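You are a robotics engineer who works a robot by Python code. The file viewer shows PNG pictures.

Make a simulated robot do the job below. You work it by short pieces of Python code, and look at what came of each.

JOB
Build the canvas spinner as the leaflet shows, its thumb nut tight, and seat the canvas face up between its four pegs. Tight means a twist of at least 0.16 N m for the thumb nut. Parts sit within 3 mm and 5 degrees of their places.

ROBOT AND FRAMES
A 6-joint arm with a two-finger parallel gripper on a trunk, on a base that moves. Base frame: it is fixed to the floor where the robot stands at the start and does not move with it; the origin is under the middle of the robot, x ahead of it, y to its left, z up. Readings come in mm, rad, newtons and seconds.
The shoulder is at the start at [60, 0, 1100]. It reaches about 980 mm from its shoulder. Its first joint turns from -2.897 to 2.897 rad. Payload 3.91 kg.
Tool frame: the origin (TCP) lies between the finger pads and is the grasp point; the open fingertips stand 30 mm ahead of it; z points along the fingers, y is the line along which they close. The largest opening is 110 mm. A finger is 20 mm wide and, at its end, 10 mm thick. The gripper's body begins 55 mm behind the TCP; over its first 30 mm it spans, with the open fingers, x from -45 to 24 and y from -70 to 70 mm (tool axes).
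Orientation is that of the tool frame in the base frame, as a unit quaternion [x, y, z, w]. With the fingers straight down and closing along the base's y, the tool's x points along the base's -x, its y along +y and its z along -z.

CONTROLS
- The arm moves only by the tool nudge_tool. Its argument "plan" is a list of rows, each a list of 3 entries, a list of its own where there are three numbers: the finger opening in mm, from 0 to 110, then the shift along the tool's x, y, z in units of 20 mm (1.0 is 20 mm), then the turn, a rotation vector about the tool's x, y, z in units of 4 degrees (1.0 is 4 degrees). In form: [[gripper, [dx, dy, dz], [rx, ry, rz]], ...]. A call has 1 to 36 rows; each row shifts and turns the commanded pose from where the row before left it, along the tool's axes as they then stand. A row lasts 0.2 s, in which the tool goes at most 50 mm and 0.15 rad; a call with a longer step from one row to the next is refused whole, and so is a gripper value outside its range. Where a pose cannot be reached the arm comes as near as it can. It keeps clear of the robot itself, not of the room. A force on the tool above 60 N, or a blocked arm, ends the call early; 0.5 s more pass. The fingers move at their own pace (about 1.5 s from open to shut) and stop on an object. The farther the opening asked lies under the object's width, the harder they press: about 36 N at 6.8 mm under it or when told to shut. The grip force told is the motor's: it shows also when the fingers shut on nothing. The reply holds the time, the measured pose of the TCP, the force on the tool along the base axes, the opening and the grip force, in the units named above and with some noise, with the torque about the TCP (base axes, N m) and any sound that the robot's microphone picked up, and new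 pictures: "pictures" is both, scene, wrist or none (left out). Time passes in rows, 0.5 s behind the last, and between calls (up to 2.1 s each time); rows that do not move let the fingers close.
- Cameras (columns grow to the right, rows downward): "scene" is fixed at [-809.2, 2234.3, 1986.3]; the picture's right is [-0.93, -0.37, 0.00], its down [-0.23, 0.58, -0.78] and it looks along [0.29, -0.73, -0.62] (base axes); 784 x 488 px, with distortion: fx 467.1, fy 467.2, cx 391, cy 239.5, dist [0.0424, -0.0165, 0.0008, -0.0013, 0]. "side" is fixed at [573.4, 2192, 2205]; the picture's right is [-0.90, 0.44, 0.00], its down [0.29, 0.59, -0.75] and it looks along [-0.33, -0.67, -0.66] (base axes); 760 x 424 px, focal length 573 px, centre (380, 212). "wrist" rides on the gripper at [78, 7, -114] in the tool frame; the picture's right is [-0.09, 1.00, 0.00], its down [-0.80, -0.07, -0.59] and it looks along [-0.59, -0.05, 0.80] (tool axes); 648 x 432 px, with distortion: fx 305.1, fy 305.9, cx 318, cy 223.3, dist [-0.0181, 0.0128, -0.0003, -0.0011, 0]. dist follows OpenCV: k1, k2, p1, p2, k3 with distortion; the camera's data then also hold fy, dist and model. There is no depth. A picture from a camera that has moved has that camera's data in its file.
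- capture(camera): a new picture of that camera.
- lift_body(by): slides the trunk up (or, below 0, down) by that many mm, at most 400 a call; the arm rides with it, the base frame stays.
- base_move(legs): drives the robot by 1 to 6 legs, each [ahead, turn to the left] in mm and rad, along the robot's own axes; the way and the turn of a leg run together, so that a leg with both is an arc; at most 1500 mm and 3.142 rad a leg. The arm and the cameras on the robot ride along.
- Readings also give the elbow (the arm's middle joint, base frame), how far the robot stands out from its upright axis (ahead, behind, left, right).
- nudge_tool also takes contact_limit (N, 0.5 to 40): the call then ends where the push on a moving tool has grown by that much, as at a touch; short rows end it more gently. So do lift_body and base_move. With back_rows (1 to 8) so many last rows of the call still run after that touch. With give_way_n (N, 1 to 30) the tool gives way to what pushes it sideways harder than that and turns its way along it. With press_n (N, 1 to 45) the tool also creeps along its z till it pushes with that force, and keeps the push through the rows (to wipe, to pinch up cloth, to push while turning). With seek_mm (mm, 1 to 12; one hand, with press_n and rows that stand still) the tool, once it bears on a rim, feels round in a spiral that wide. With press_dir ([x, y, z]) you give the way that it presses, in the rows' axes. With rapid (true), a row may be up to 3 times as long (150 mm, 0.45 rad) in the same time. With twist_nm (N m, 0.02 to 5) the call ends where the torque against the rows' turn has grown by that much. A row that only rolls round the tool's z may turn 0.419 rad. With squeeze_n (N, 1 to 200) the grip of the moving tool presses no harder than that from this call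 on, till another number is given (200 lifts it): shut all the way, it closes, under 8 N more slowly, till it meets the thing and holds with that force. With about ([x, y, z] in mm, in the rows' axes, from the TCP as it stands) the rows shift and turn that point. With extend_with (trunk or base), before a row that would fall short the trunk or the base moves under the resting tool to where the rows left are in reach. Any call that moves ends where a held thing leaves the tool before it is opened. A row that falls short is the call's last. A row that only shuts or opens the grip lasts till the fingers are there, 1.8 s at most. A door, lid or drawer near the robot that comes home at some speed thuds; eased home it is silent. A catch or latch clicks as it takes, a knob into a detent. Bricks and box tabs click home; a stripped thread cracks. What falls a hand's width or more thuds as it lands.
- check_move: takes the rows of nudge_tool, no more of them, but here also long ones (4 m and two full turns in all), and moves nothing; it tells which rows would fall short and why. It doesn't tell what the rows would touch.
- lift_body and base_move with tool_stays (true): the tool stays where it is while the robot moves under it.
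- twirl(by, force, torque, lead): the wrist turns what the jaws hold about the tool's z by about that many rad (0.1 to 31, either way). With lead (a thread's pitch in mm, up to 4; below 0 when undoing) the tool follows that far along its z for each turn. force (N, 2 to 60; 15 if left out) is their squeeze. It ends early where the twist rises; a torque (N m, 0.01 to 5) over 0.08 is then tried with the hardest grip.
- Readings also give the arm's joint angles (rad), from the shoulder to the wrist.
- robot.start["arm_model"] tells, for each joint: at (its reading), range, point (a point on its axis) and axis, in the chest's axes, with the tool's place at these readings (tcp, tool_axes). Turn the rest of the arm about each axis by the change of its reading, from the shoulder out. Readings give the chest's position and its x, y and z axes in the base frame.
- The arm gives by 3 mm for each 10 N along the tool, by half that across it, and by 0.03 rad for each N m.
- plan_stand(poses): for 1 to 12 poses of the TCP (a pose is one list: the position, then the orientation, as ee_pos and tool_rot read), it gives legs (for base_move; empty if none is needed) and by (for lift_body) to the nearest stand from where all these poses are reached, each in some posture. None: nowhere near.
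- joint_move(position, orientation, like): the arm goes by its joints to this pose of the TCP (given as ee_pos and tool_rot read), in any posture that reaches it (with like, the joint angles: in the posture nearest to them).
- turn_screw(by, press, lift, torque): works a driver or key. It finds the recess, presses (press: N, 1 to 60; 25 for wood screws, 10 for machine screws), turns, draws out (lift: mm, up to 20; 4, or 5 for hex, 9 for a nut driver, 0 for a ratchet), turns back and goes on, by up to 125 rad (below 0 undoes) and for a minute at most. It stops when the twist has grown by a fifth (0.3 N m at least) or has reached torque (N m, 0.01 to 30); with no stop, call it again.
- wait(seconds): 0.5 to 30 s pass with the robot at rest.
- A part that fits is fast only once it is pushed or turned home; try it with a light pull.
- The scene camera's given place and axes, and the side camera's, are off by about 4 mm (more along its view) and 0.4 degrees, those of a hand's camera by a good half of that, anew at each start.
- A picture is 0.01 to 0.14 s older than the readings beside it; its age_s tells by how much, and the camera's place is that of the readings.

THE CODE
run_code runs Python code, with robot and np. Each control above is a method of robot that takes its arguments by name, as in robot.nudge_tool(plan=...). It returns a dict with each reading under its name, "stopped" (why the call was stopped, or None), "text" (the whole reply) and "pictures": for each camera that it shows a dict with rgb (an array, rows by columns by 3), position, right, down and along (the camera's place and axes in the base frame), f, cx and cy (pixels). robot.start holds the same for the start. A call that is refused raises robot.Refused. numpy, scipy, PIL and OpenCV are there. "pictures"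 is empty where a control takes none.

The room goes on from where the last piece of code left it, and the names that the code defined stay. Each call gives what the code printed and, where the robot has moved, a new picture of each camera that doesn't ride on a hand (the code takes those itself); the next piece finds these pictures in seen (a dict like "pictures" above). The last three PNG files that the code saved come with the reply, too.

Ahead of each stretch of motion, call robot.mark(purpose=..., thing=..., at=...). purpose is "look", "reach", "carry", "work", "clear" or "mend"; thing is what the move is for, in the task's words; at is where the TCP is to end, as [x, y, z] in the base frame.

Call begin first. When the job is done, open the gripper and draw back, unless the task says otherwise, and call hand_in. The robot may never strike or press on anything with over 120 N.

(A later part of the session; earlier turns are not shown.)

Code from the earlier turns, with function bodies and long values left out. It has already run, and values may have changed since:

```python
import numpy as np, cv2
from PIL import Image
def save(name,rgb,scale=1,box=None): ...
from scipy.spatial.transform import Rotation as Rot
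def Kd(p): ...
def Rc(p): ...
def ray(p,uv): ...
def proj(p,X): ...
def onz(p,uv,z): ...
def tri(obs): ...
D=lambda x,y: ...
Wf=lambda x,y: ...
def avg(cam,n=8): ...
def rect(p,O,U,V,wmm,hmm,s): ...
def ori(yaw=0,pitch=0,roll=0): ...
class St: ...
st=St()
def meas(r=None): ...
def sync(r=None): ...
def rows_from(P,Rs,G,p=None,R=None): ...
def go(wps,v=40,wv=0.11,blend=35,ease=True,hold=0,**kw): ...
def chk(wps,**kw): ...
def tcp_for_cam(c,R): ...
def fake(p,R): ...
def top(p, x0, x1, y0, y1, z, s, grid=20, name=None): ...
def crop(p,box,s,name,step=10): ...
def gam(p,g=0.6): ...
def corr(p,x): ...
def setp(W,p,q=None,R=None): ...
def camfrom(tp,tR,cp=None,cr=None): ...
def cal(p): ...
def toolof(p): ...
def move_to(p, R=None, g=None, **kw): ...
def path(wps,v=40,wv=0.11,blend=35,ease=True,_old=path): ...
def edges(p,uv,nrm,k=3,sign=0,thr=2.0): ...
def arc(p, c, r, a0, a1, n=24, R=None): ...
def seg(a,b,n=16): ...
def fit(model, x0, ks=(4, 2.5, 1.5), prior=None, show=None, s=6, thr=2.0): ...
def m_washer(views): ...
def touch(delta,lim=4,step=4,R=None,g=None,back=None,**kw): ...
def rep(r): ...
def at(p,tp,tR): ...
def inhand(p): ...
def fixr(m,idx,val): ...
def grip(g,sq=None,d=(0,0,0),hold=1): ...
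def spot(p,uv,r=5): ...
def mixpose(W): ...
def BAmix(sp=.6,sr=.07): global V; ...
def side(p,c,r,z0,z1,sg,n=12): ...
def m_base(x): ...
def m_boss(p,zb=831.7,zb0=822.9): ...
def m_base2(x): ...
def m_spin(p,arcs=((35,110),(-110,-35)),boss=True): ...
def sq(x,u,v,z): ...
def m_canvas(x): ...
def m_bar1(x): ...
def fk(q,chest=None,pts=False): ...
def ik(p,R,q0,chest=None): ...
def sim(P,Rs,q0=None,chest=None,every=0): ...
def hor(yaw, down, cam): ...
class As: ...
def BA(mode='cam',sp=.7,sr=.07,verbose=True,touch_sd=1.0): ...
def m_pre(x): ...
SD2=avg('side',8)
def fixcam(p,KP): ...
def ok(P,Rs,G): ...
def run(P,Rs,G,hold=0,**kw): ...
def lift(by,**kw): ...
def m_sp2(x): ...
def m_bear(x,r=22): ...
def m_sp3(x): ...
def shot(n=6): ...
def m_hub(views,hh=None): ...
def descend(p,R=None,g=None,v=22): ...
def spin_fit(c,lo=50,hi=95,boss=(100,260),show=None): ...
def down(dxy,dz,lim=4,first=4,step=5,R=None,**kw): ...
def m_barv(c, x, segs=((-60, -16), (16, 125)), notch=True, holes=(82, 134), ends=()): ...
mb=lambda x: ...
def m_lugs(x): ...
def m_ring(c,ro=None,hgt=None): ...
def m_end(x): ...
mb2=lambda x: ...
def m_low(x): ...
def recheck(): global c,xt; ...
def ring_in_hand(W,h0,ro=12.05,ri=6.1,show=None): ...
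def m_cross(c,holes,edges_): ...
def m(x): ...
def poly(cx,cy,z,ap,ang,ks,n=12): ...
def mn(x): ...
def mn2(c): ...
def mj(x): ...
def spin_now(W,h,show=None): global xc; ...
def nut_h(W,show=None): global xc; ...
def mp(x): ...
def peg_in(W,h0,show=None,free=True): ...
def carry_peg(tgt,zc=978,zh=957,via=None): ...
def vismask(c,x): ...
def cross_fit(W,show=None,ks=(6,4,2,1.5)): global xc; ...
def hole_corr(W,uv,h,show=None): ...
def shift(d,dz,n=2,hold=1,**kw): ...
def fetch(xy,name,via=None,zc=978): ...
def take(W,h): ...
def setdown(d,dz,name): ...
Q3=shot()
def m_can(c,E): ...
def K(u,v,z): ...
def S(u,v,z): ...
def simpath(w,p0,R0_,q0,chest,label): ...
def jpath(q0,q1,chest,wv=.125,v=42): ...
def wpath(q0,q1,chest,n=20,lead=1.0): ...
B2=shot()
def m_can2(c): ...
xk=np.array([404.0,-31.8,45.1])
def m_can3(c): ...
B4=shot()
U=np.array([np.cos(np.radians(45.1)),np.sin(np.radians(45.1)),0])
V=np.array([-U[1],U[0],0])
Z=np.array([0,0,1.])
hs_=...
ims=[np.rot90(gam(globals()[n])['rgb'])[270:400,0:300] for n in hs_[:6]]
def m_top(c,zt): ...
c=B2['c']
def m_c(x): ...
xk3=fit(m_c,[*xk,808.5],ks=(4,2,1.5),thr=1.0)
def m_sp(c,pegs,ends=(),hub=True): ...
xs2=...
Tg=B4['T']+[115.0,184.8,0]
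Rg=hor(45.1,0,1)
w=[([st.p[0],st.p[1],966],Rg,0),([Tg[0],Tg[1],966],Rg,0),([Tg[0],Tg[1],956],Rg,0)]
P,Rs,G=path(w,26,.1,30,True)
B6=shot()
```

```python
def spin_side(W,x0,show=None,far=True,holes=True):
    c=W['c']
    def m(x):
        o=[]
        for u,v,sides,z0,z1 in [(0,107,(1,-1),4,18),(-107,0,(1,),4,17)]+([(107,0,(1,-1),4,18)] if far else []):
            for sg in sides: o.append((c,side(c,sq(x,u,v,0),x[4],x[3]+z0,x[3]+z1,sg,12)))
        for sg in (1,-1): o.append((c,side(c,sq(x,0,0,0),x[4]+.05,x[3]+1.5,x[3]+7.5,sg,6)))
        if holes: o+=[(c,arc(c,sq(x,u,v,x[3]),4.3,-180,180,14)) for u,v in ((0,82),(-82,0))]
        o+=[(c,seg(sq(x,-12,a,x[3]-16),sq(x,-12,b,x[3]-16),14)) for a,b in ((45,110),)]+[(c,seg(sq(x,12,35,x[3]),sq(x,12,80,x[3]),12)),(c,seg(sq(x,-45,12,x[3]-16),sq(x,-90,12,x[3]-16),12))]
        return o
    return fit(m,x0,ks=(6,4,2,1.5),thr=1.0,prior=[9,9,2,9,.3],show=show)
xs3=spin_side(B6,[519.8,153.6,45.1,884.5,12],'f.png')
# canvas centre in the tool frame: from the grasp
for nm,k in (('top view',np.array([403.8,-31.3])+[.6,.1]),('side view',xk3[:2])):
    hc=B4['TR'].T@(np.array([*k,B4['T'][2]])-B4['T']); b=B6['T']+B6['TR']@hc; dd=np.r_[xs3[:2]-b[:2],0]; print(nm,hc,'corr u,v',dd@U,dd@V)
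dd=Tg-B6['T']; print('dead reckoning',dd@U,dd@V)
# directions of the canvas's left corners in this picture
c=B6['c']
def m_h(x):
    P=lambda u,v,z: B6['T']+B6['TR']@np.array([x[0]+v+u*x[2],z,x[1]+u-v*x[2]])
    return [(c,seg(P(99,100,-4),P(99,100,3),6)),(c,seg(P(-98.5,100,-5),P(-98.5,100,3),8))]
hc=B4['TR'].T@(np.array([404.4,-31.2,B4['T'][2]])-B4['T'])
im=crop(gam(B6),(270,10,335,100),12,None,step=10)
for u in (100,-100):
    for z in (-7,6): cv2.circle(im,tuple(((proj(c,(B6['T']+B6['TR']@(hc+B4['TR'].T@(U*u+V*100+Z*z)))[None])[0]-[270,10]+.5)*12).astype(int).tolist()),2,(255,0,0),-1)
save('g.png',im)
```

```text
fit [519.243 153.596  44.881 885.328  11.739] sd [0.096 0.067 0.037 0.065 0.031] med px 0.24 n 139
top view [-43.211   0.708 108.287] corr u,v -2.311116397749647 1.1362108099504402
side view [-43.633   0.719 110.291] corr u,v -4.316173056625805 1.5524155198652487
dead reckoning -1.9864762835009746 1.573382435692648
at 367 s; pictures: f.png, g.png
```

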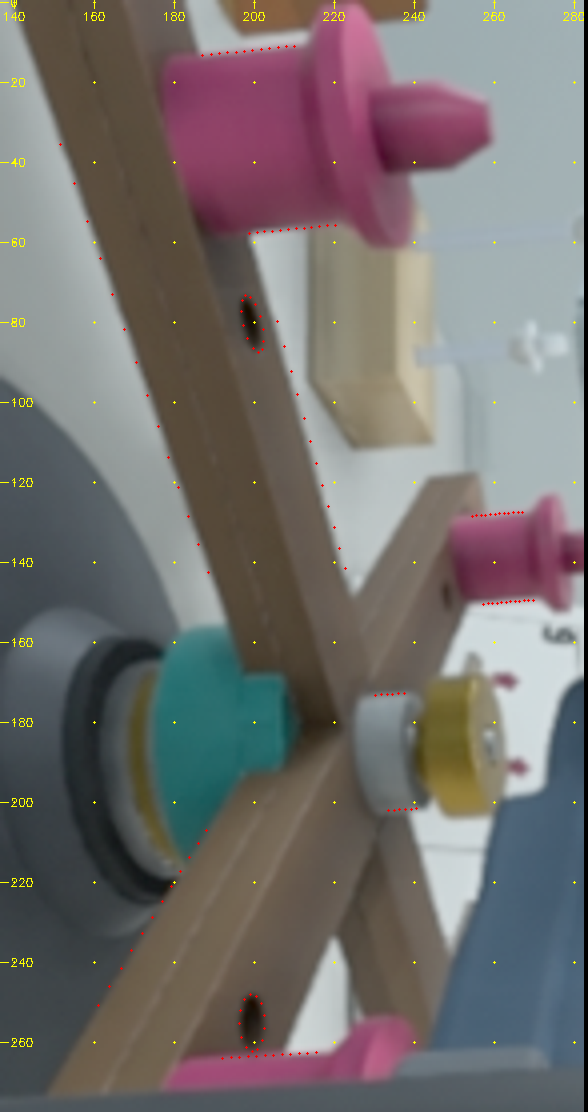

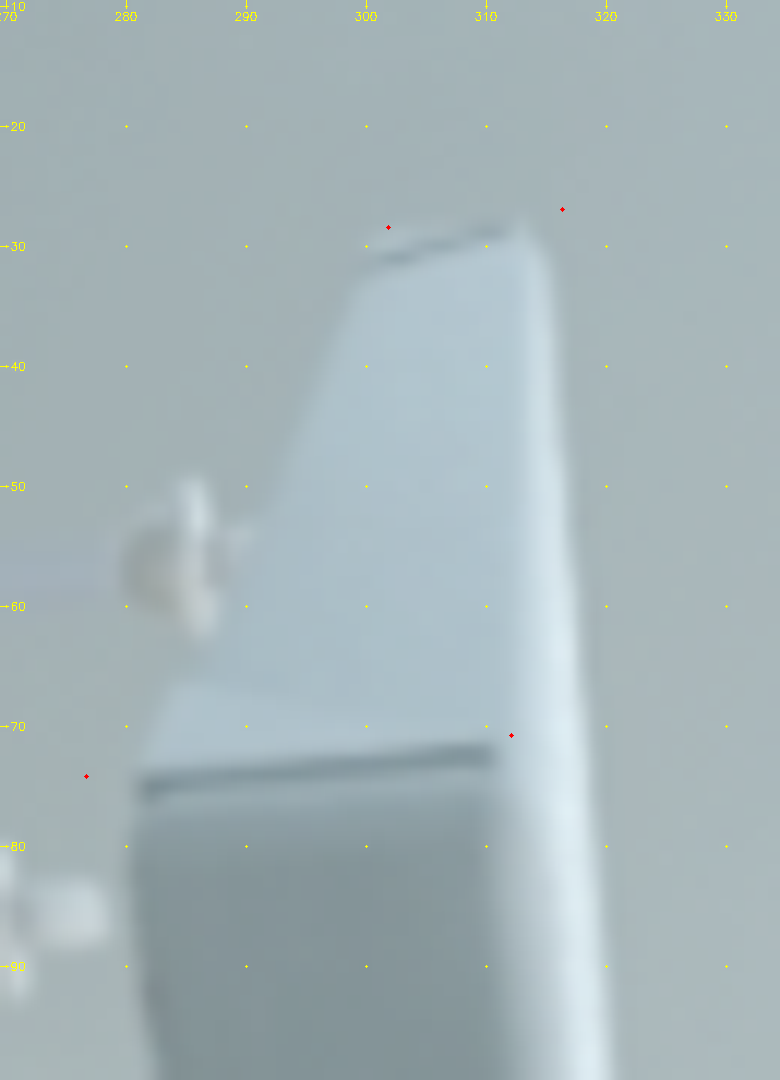

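```python
hc=(B4['TR'].T@(np.array([404.4,-31.2,B4['T'][2]])-B4['T']))+[-.4,0,.4]
def cshift(du,dv,dz,n=3,hold=1,**kw):
    p0=st.p.copy(); e=U*du+V*dv-Z*dz
    return run([p0+e*(i+1)/n for i in range(n)],[Rg]*n,[st.g]*n,hold=hold,**kw)
def ccheck(W,show=None,far=True):
    global xs3
    xs3=spin_side(W,xs3,show,far); b=W['T']+W['TR']@hc; dd=np.r_[xs3[:2]-b[:2],0]
    print('corr u,v',round(dd@U,2),round(dd@V,2),'TCP over flange',round(W['T'][2]-xs3[3]-27.9,1),'tool tilt',np.round(Rot.from_matrix(W['TR']@Rg.T).as_rotvec()@np.c_[U,V,Z]*57.3,2)); return dd@U,dd@V
r=cshift(-2.1,1.2,14,4)
B7=shot(); du,dv=ccheck(B7,'f.png'); save('w.png',np.rot90(gam(B7)['rgb'])[270:490,0:300].copy(),4)
```

```text
t 368.4 stop None 
 pos [411.3 106.9 944.3] cmd [412.439 107.28  943.549] err [-1.1 -0.4  0.8] rot err [ 0.02  0.26 -0.43] F [-0.2, 0.0, -2.0] T [-0.09, 0.2, 0.01] w 13.2 gf 36.1 q [0.101, 0.935, 0.0, 2.225, 2.26, 1.583, -1.583]
tool [411.56  106.694 945.225] off [-0.879 -0.586  1.676] rot off [ 0.038  0.134 -0.307]
fit [519.791 153.293  44.86  885.861  11.716] sd [0.099 0.069 0.038 0.061 0.03 ] med px 0.24 n 138
corr u,v 0.95 0.42 TCP over flange 31.5 tool tilt [ 0.12  0.07 -0.31]
at 368 s; pictures: scene, side, f.png, w.png
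```

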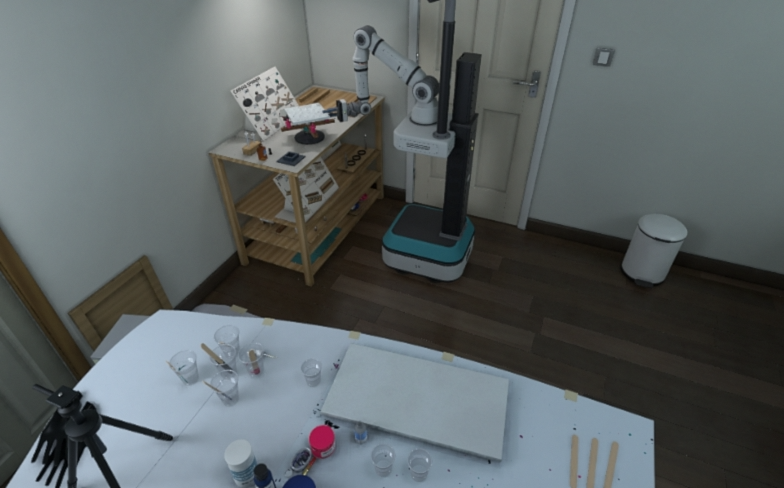

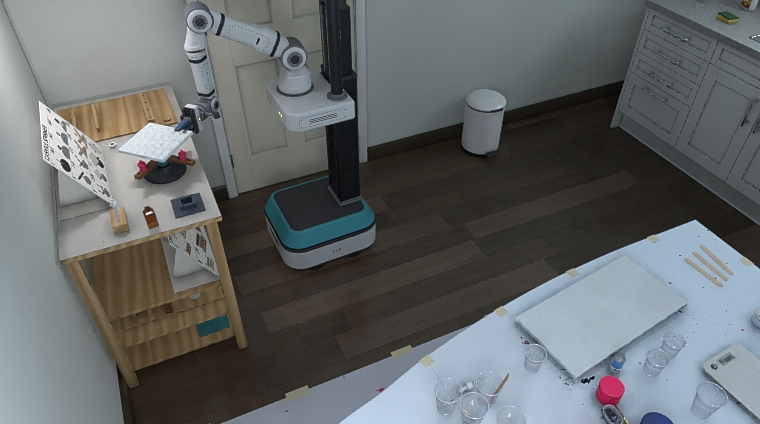

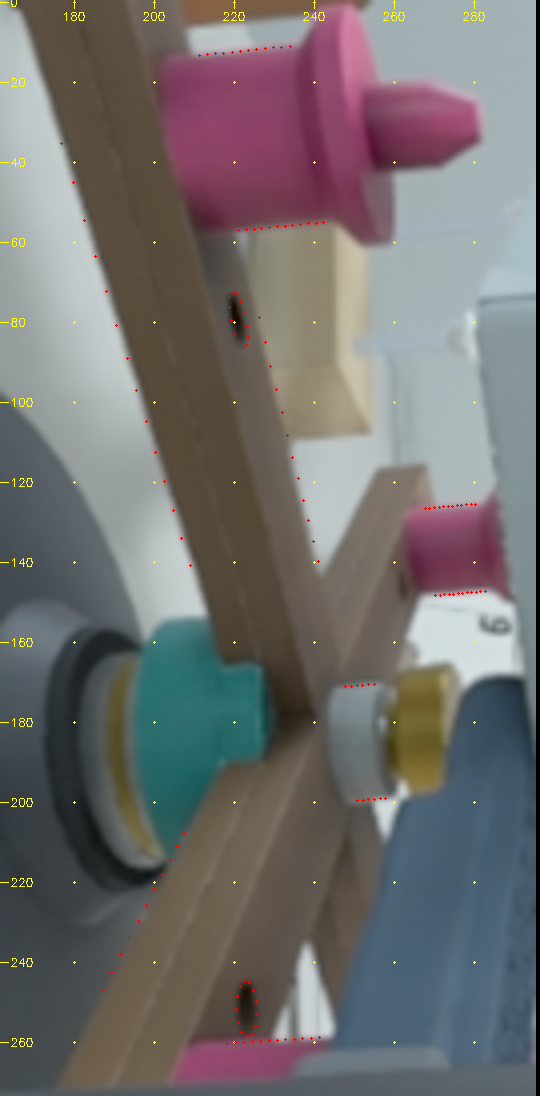

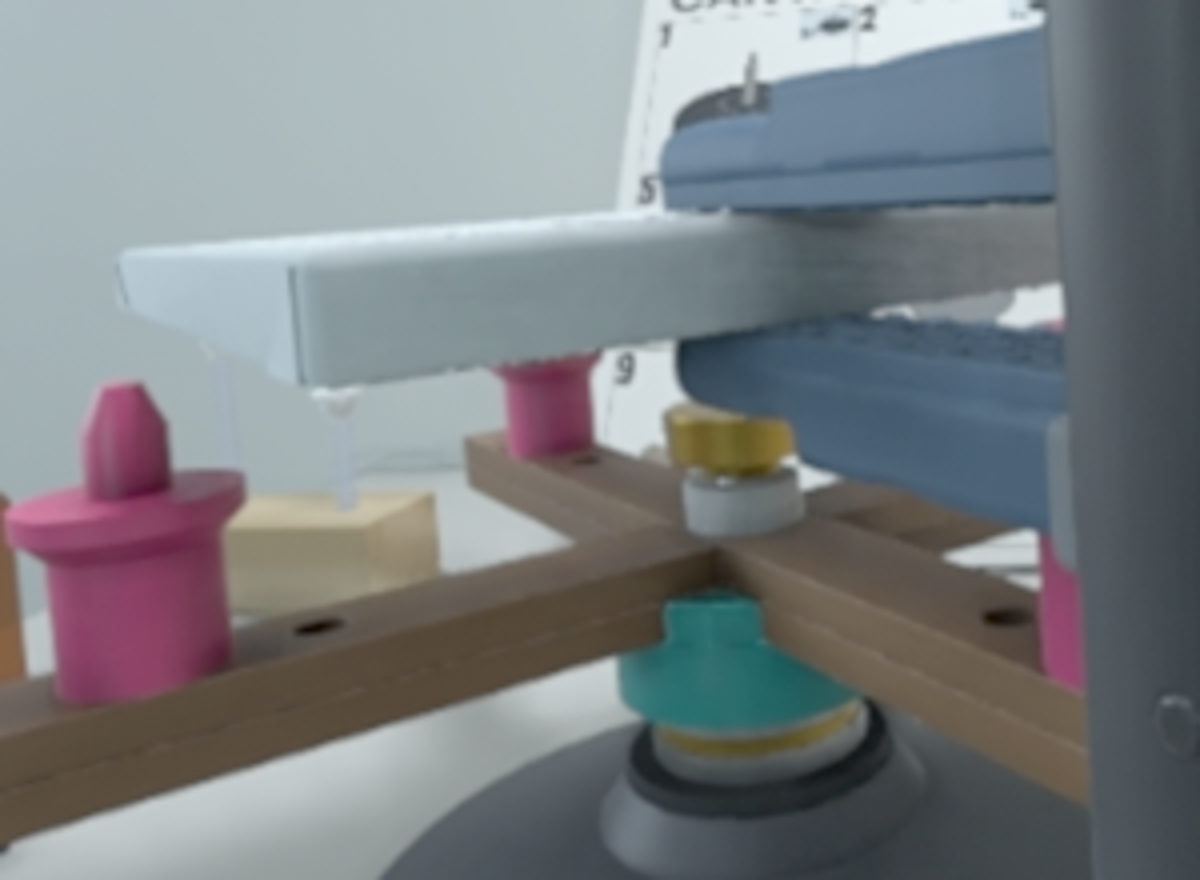

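```python
r=cshift(du*.6,dv*.6,0,1,hold=20,press_n=2.5,press_dir=[0,-1,0]); print(r['text'])
B8=shot(); save('w.png',np.rot90(gam(B8)['rgb'])[270:490,0:300].copy(),4)
```

```text
t 372.9 stop None 
 pos [410.6 108.1 930.9] cmd [411.784 107.277 945.225] err [ -1.2   0.8 -14.3] rot err [0.03 0.07 0.11] F [-0.7, -0.4, -1.7] T [-0.11, 0.17, 0.01] w 13.2 gf 35.7 q [0.103, 0.974, 0.0, 2.203, 2.25, 1.593, -1.595]
   {'mean force': [-0.16, 0.14, -1.83]}
t: 372.9
ee_pos: [410.6, 108.1, 930.9]
tool_rot: [0.27, 0.654, 0.654, 0.269]
contact_force: [-0.7, -0.4, -1.7]
mean force: [-0.16, 0.14, -1.83]
wrist_torque: [-0.11, 0.17, 0.01]
width: 13.2
grasp_force: 35.7
joint angles: [0.103, 0.974, 0.0, 2.203, 2.25, 1.593, -1.595]
elbow: [242.3, -35.2, 1301.6]
joints allow a turn about the tool's z of: [4.538, -1.396]
trunk travel left (down, up): [-533.0, 77.0]
robot x, y, heading: [-168.2, -2.6, 0.004]
stands out: [608.0, 260.0, 263.0, 263.0]
chest position: [-167.5, -0.2, 1108.8]
chest axes: [[1.0, 0.0006, -0.0003], [-0.0006, 1.0, 0.0], [0.0003, 0.0, 1.0]]
tool [411.317 107.658 931.403] off [ -0.467   0.381 -13.822] rot off [0.068 0.119 0.134]
at 373 s; pictures: scene, side, w.png
```

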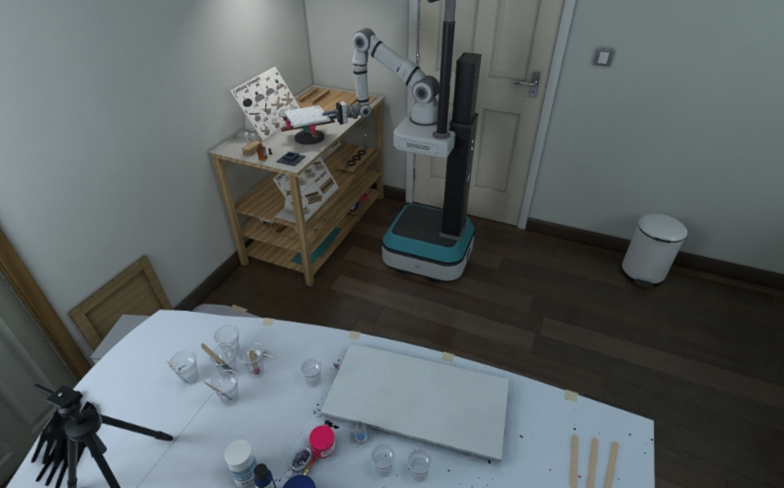

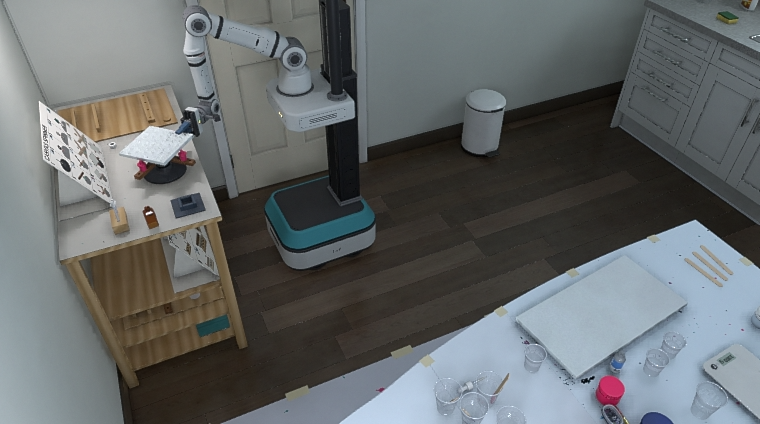

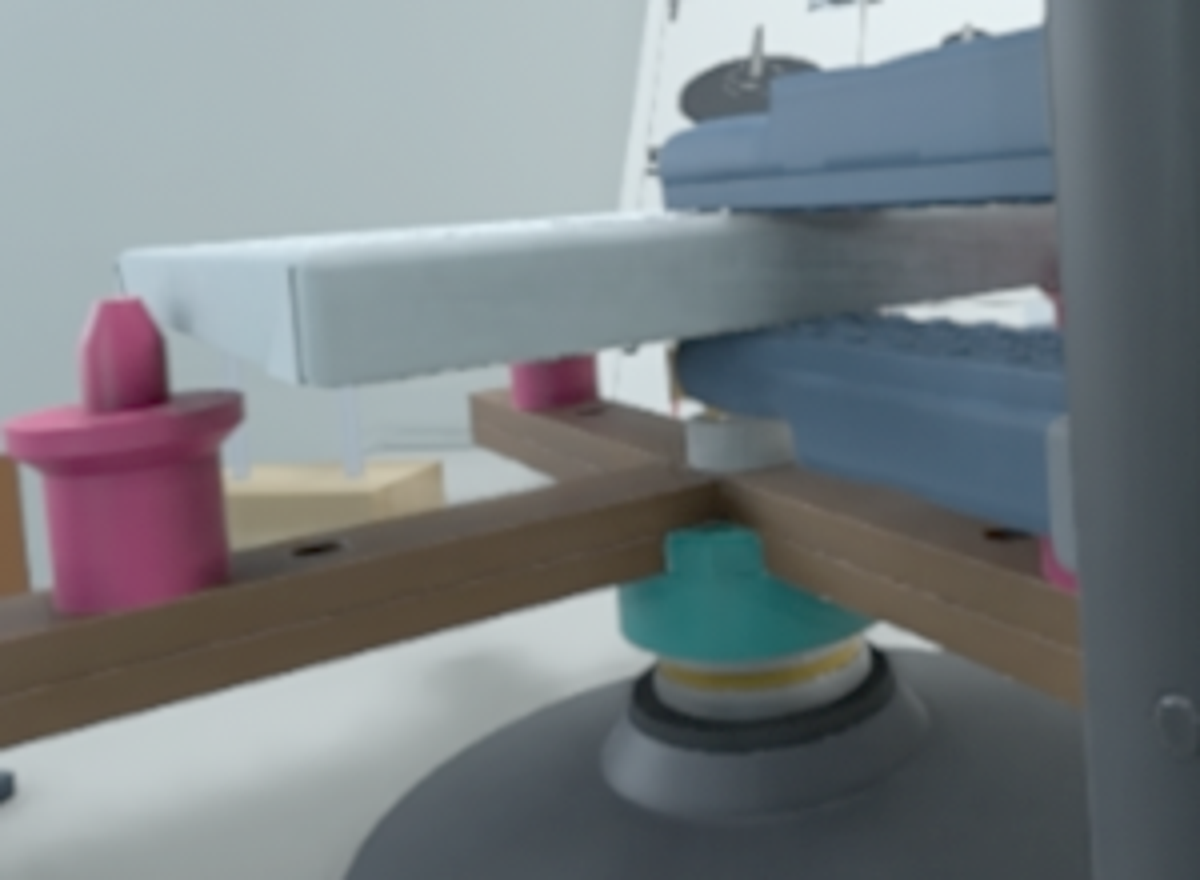

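```python
r=cshift(0,0,0,1,hold=15,press_n=2.5,press_dir=[0,-1,0]); print(r['text'])
B9=shot(); save('w.png',np.rot90(gam(B9)['rgb'])[270:490,0:300].copy(),4)
```

```text
t 376.3 stop None 
 pos [411.4 107.  921. ] cmd [411.317 107.658 931.403] err [  0.1  -0.7 -10.4] rot err [0.18 0.01 0.11] F [0.5, 0.8, -1.3] T [-0.06, 0.14, 0.01] w 13.2 gf 36.0 q [0.101, 1.002, 0.0, 2.189, 2.25, 1.606, -1.607]
   {'mean force': [-0.08, 0.1, -1.78]}
t: 376.3
ee_pos: [411.4, 107.0, 921.0]
tool_rot: [0.27, 0.653, 0.655, 0.269]
contact_force: [0.5, 0.8, -1.3]
mean force: [-0.08, 0.1, -1.78]
wrist_torque: [-0.06, 0.14, 0.01]
width: 13.2
grasp_force: 36.0
joint angles: [0.101, 1.002, 0.0, 2.189, 2.25, 1.606, -1.607]
elbow: [246.1, -37.5, 1293.1]
joints allow a turn about the tool's z of: [4.538, -1.396]
trunk travel left (down, up): [-533.0, 77.0]
robot x, y, heading: [-168.2, -2.6, 0.004]
stands out: [608.0, 260.0, 263.0, 263.0]
chest position: [-167.5, -0.2, 1108.8]
chest axes: [[1.0, 0.0006, -0.0003], [-0.0006, 1.0, 0.0], [0.0003, 0.0, 1.0]]
tool [411.919 107.404 921.564] off [ 0.601 -0.254 -9.839] rot off [0.236 0.003 0.155]
at 376 s; pictures: scene, side, w.png
```

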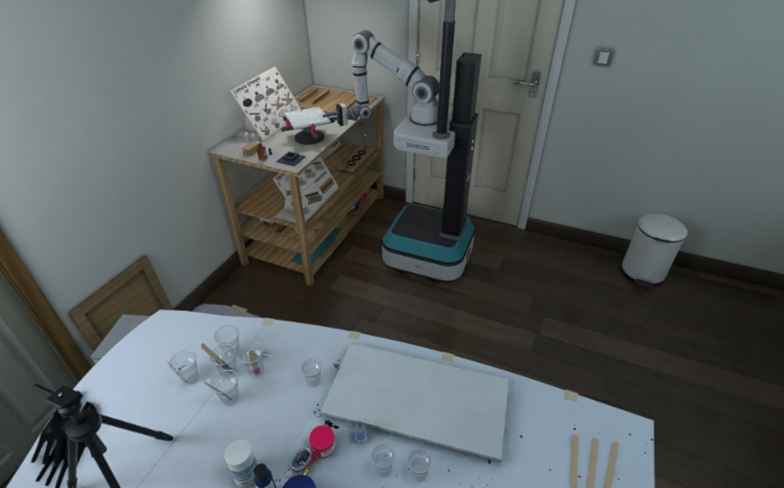

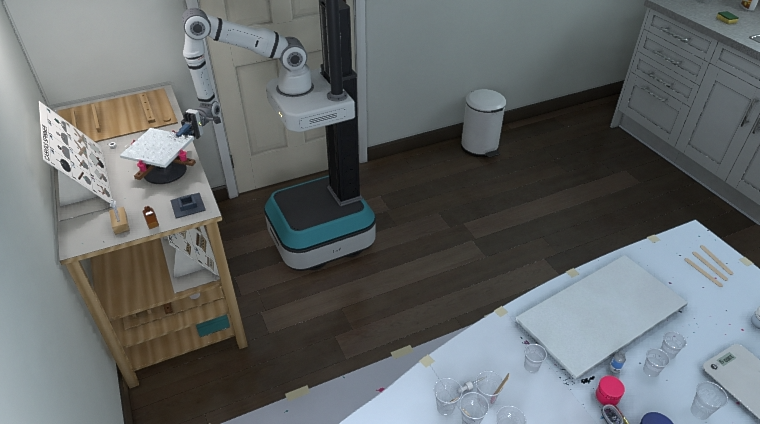

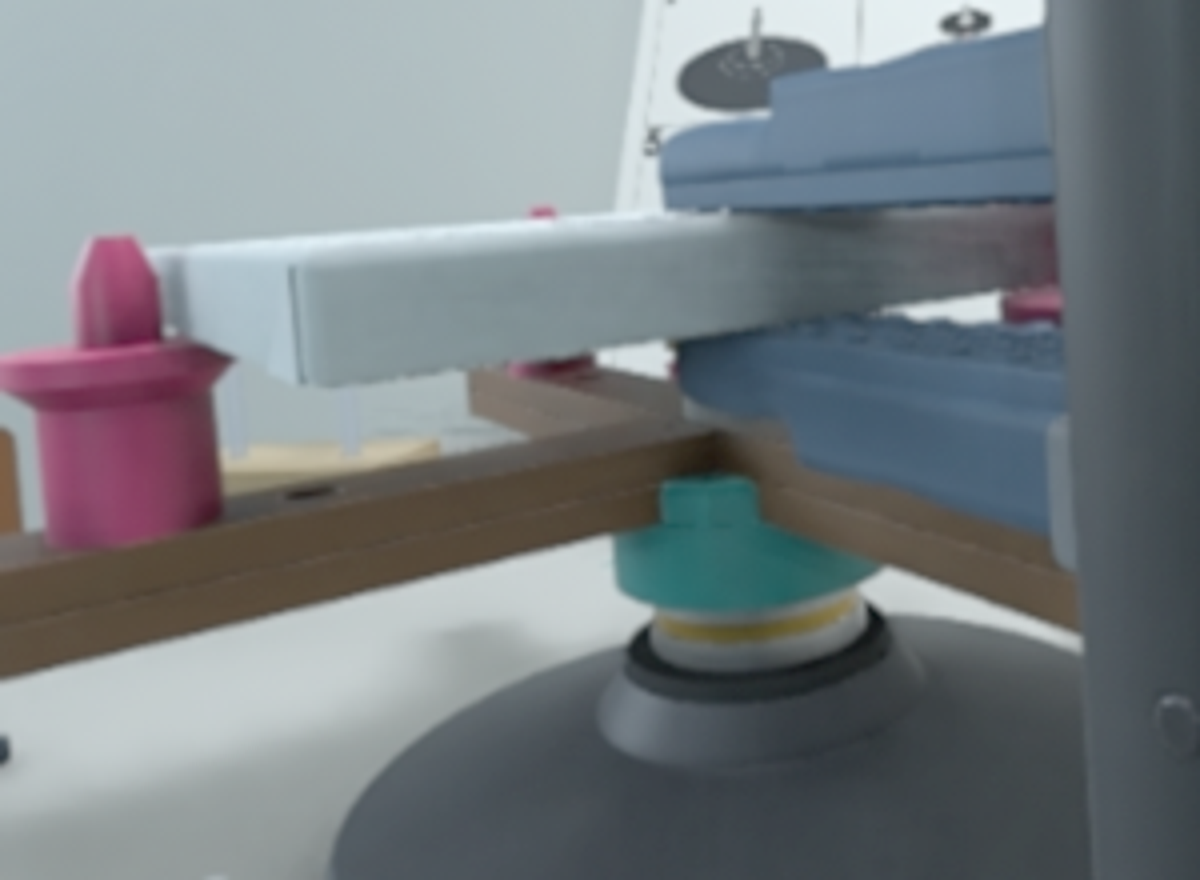

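```python
robot.mark(purpose="clear",thing="canvas",at=(st.p-U*130+Z*60).round(1).tolist())
p0=st.p.copy(); e=p0-Z*0.8
r=run([e]*5,[st.R]*5,[0,32,32,32,32]); print(r['text'])
B10=shot(); save('w.png',np.rot90(gam(B10)['rgb'])[270:490,0:300].copy(),4)
```

```text
t 378.0 stop None 
 pos [410.9 106.8 920.7] cmd [411.919 107.404 920.764] err [-1.  -0.6 -0.1] rot err [-0.54 -0.32 -0.05] F [0.5, -0.6, -0.1] T [0.0, -0.05, -0.01] w 32.1 gf 0.0 q [0.103, 1.002, 0.0, 2.19, 2.25, 1.602, -1.616]
   {'mean force': [-0.18, 0.12, -0.02]}
t: 378.0
ee_pos: [410.9, 106.8, 920.7]
tool_rot: [0.267, 0.655, 0.653, 0.272]
contact_force: [0.5, -0.6, -0.1]
mean force: [-0.18, 0.12, -0.02]
wrist_torque: [0.0, -0.05, -0.01]
width: 32.1
grasp_force: 0.0
joint angles: [0.103, 1.002, 0.0, 2.19, 2.25, 1.602, -1.616]
elbow: [246.1, -37.5, 1293.1]
joints allow a turn about the tool's z of: [4.538, -1.396]
trunk travel left (down, up): [-533.0, 77.0]
robot x, y, heading: [-168.2, -2.6, 0.004]
stands out: [608.0, 260.0, 263.0, 263.0]
chest position: [-167.6, -0.2, 1108.8]
chest axes: [[1.0, 0.0006, -0.0002], [-0.0006, 1.0, 0.0], [0.0002, 0.0, 1.0]]
tool [411.086 106.953 921.111] off [-0.833 -0.451  0.348] rot off [-0.464 -0.251 -0.015]
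at 378 s; pictures: scene, side, w.png
```

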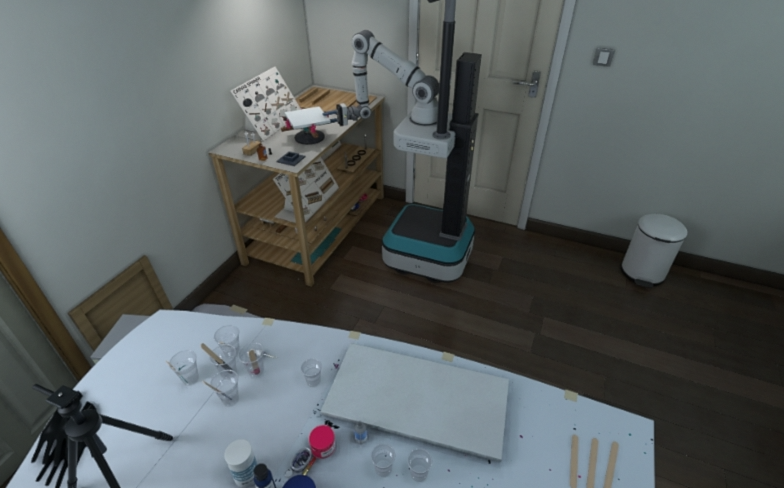

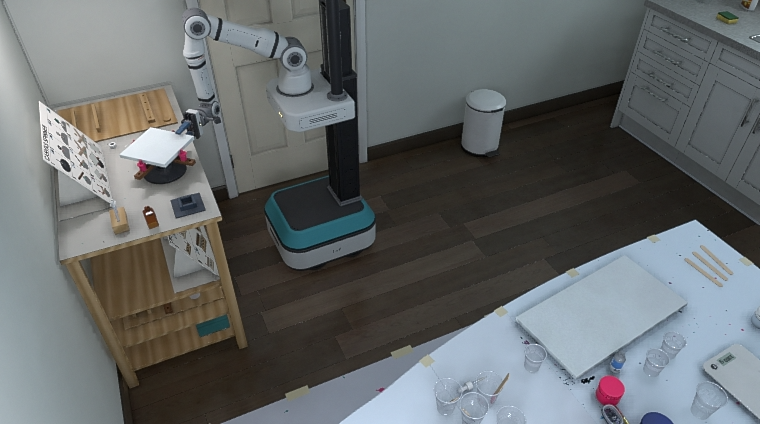

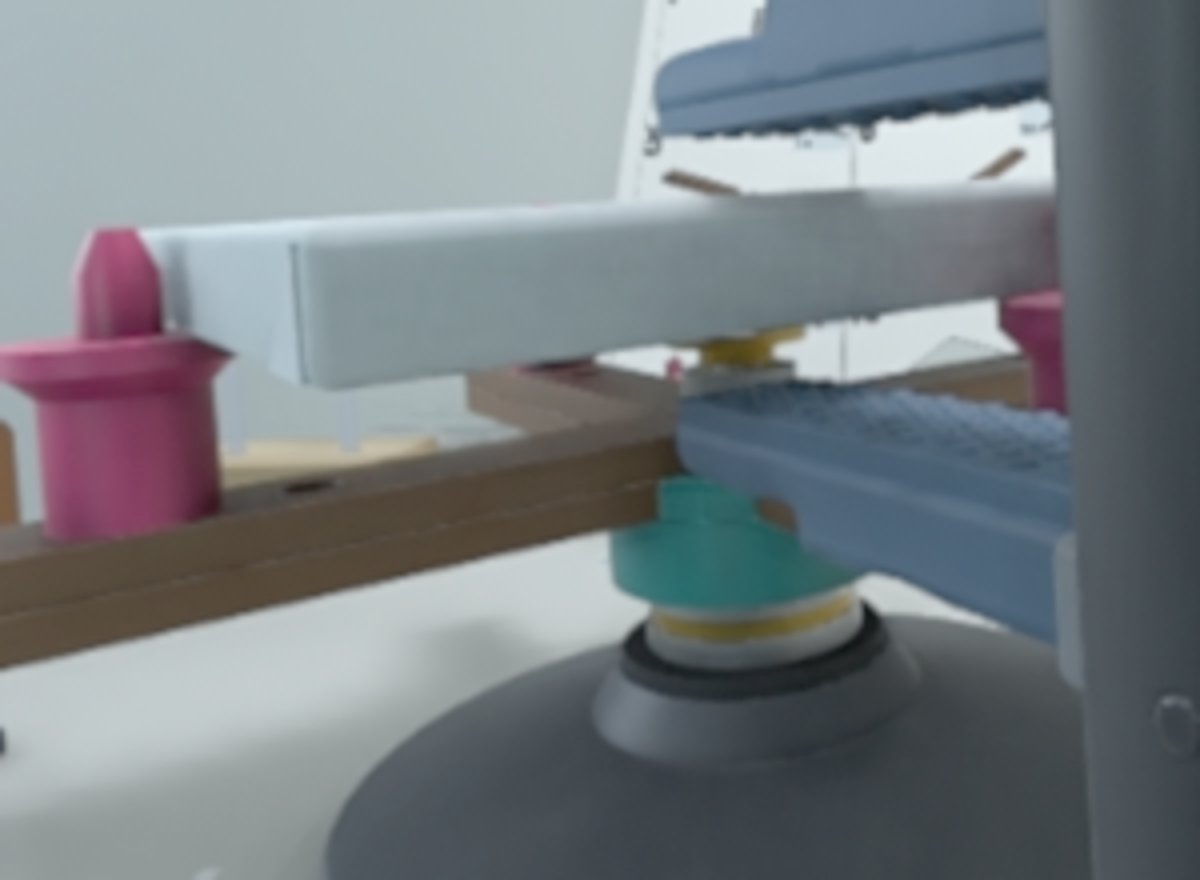

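```python
p0=st.p.copy()
w=[(p0-U*62,Rg,32),(p0-U*125+Z*62-V*15,Rg,32)]
P,Rs,G=path(w,22,.1,18,True); print(np.round([[(p-p0)@U,p[2]-p0[2]] for p in P]).T); sim(P,Rs)
G=[32 if (p-p0)@U>-55 else 50 for p in P]
r=run(P,Rs,G,hold=1)
B11=shot(); save('w.png',np.rot90(gam(B11)['rgb'])[270:490,0:300].copy(),4)
ims=[np.array(Image.fromarray(avg('side',5)['rgb'][105:200,100:220]).resize((720,570),Image.BICUBIC)),np.array(Image.fromarray(avg('scene',5)['rgb'][85:161,265:361]).resize((720,570),Image.BICUBIC))]
save('f.png',np.hstack(ims))
```

```text
[[  -7.  -23.  -44.  -63.  -79.  -94. -109. -120. -125.]
 [   0.    0.    0.    4.   17.   31.   46.   57.   62.]]
rows 9 end q [ 0.434  0.818  2.402  1.92   1.597 -1.644] margin [2.429 1.057 0.164 0.612 0.365 1.31 ] max step [0.049 0.044 0.033 0.049 0.014 0.028] min|q6| 1.6 err 0.0
t 380.2 stop None 
 pos [332.5  12.1 982.4] cmd [333.477   7.822 983.111] err [-1.   4.3 -0.7] rot err [ 0.07 -0.03 -0.36] F [-1.1, 1.0, 0.7] T [-0.01, 0.04, -0.03] w 50.2 gf 0.1 q [0.424, 0.819, 0.0, 2.41, 1.937, 1.604, -1.649]
tool [332.911  11.504 982.748] off [-0.566  3.681 -0.363] rot off [ 0.115  0.092 -0.448]
at 380 s; pictures: scene, side, w.png, f.png
```

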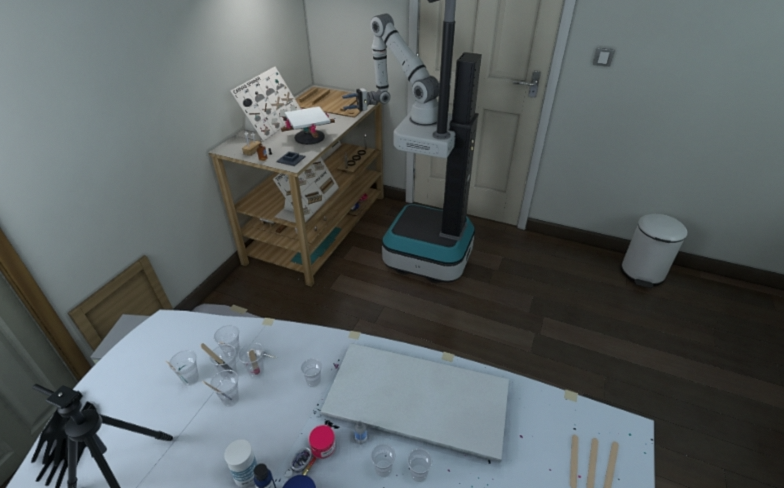

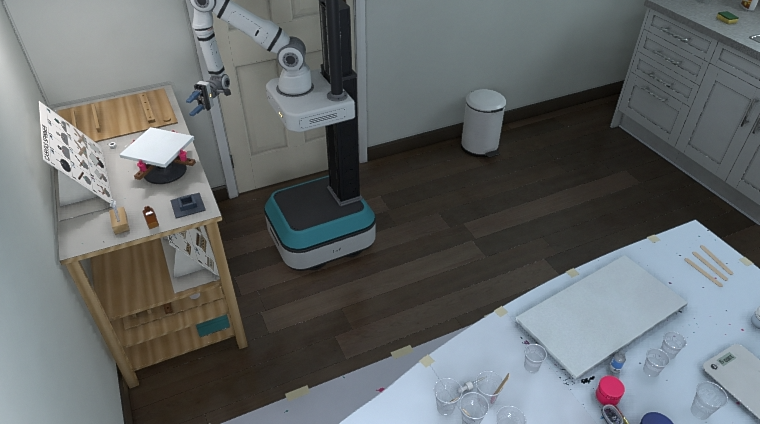

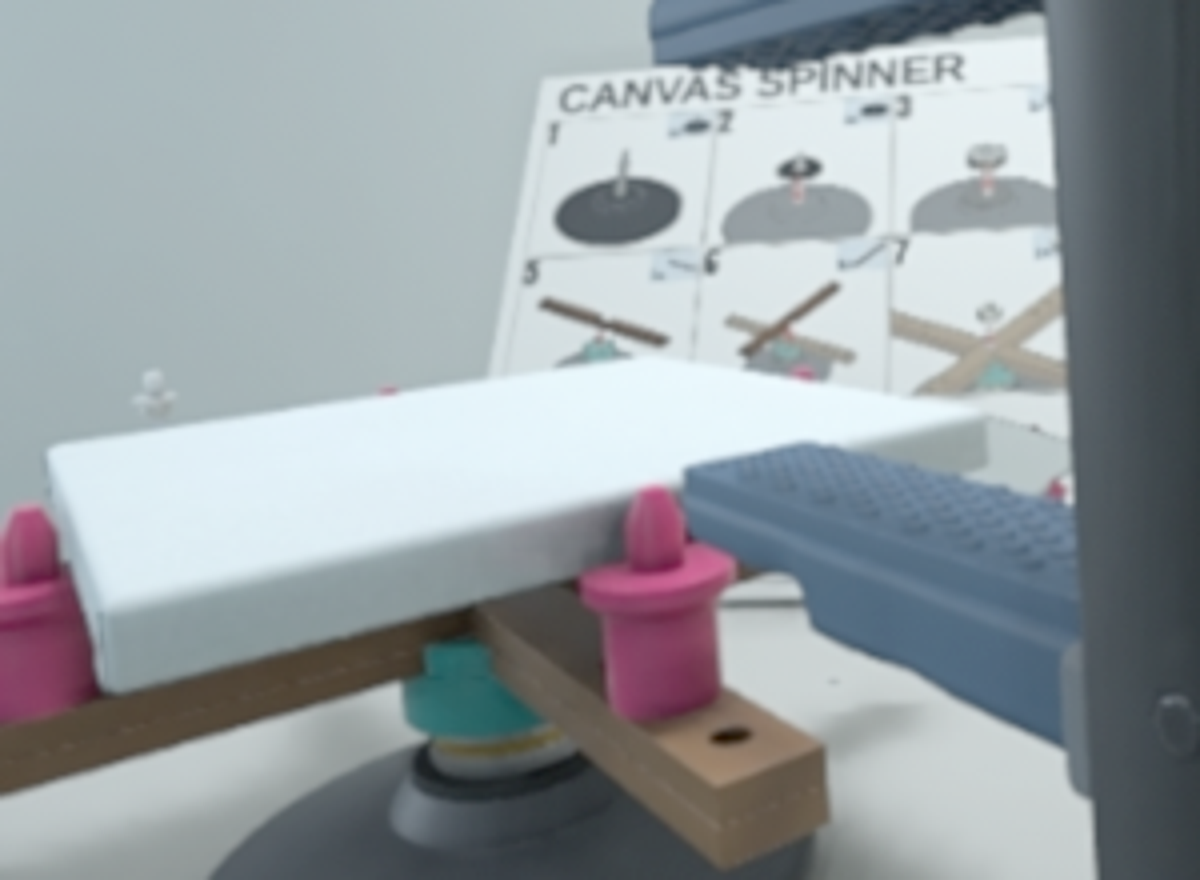

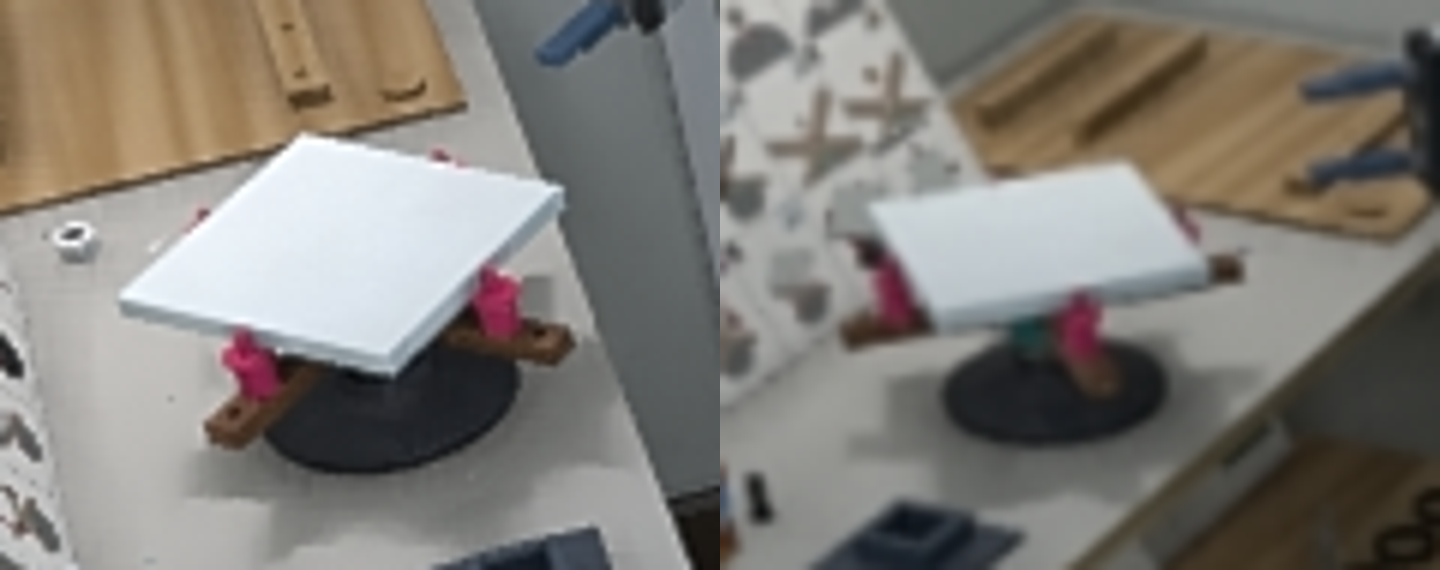

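```python
c=B11['c']
def m_s(x):
    o=[(c,side(c,sq(x,-107,0,0),11.75,x[3]+4,x[3]+18,sg,12)) for sg in (1,-1)]
    o+=[(c,arc(c,sq(x,-134,0,x[3]),4.3,-180,180,14)),(c,seg(sq(x,-150,-12,x[3]-2),sq(x,-150,-12,x[3]-14),8)),(c,seg(sq(x,-150,9,x[3]-16),sq(x,-150,-9,x[3]-16),8)),(c,seg(sq(x,-145,12,x[3]-16),sq(x,-70,12,x[3]-16),14)),(c,seg(sq(x,-12,40,x[3]-16),sq(x,-12,110,x[3]-16),14))]
    return o
xf=fit(m_s,[519.5,153.5,44.9,885],ks=(6,4,2,1.5),thr=1.0,prior=[5,5,1,5],show='g.png')
def m_k(x):
    zt=x[3]+7.9; zb=x[3]-7.7; h=99.6; s=lambda u0,v0,z0,u1,v1,z1,n=14:(c,seg(sq(x,u0,v0,z0),sq(x,u1,v1,z1),n))
    return [s(98.5,90,zt,98.5,15,zt),s(98.5,-15,zt,98.5,-60,zt,8),s(-20,-98.5,zt,-90,-98.5,zt),s(-h,95,zb,-h,25,zb,24),s(99,100,zt-2,99,100,zb+8,5),s(-100,-99,zt-2,-100,-99,zb+3,5)]
xk4=fit(m_k,[519.5,153.5,45,921],ks=(6,4,2,1.5),thr=1.0,show='f.png')
print('canvas minus cross',(xk4[:2]-xf[:2]).round(1),'yaw',round(xk4[2]-xf[2],2),'canvas bottom over bars',round(xk4[3]-8-xf[3],1))
```

```text
fit [517.869 154.179  45.195 885.594] sd [0.551 0.239 0.143 0.224] med px 0.17 n 84
fit [519.136 153.104  44.7   921.178] sd [0.793 0.211 0.252 0.138] med px 0.08 n 67
canvas minus cross [ 1.3 -1.1] yaw -0.5 canvas bottom over bars 27.6
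at 380 s; pictures: g.png, f.png
```

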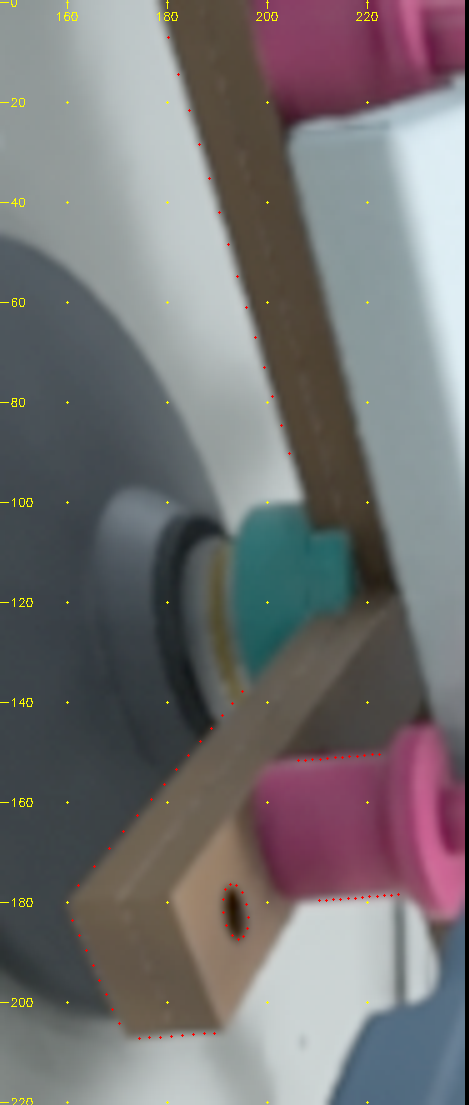

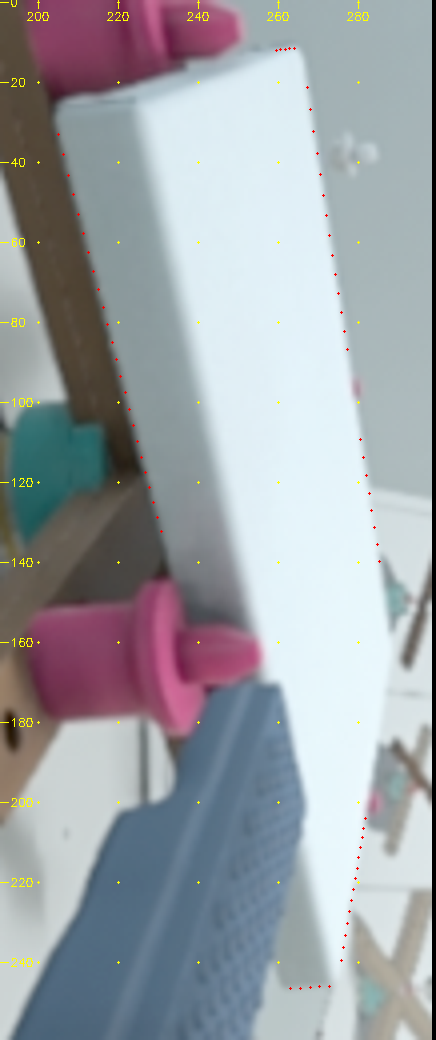

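Request:
hand_in()

```text
Handed in.
```

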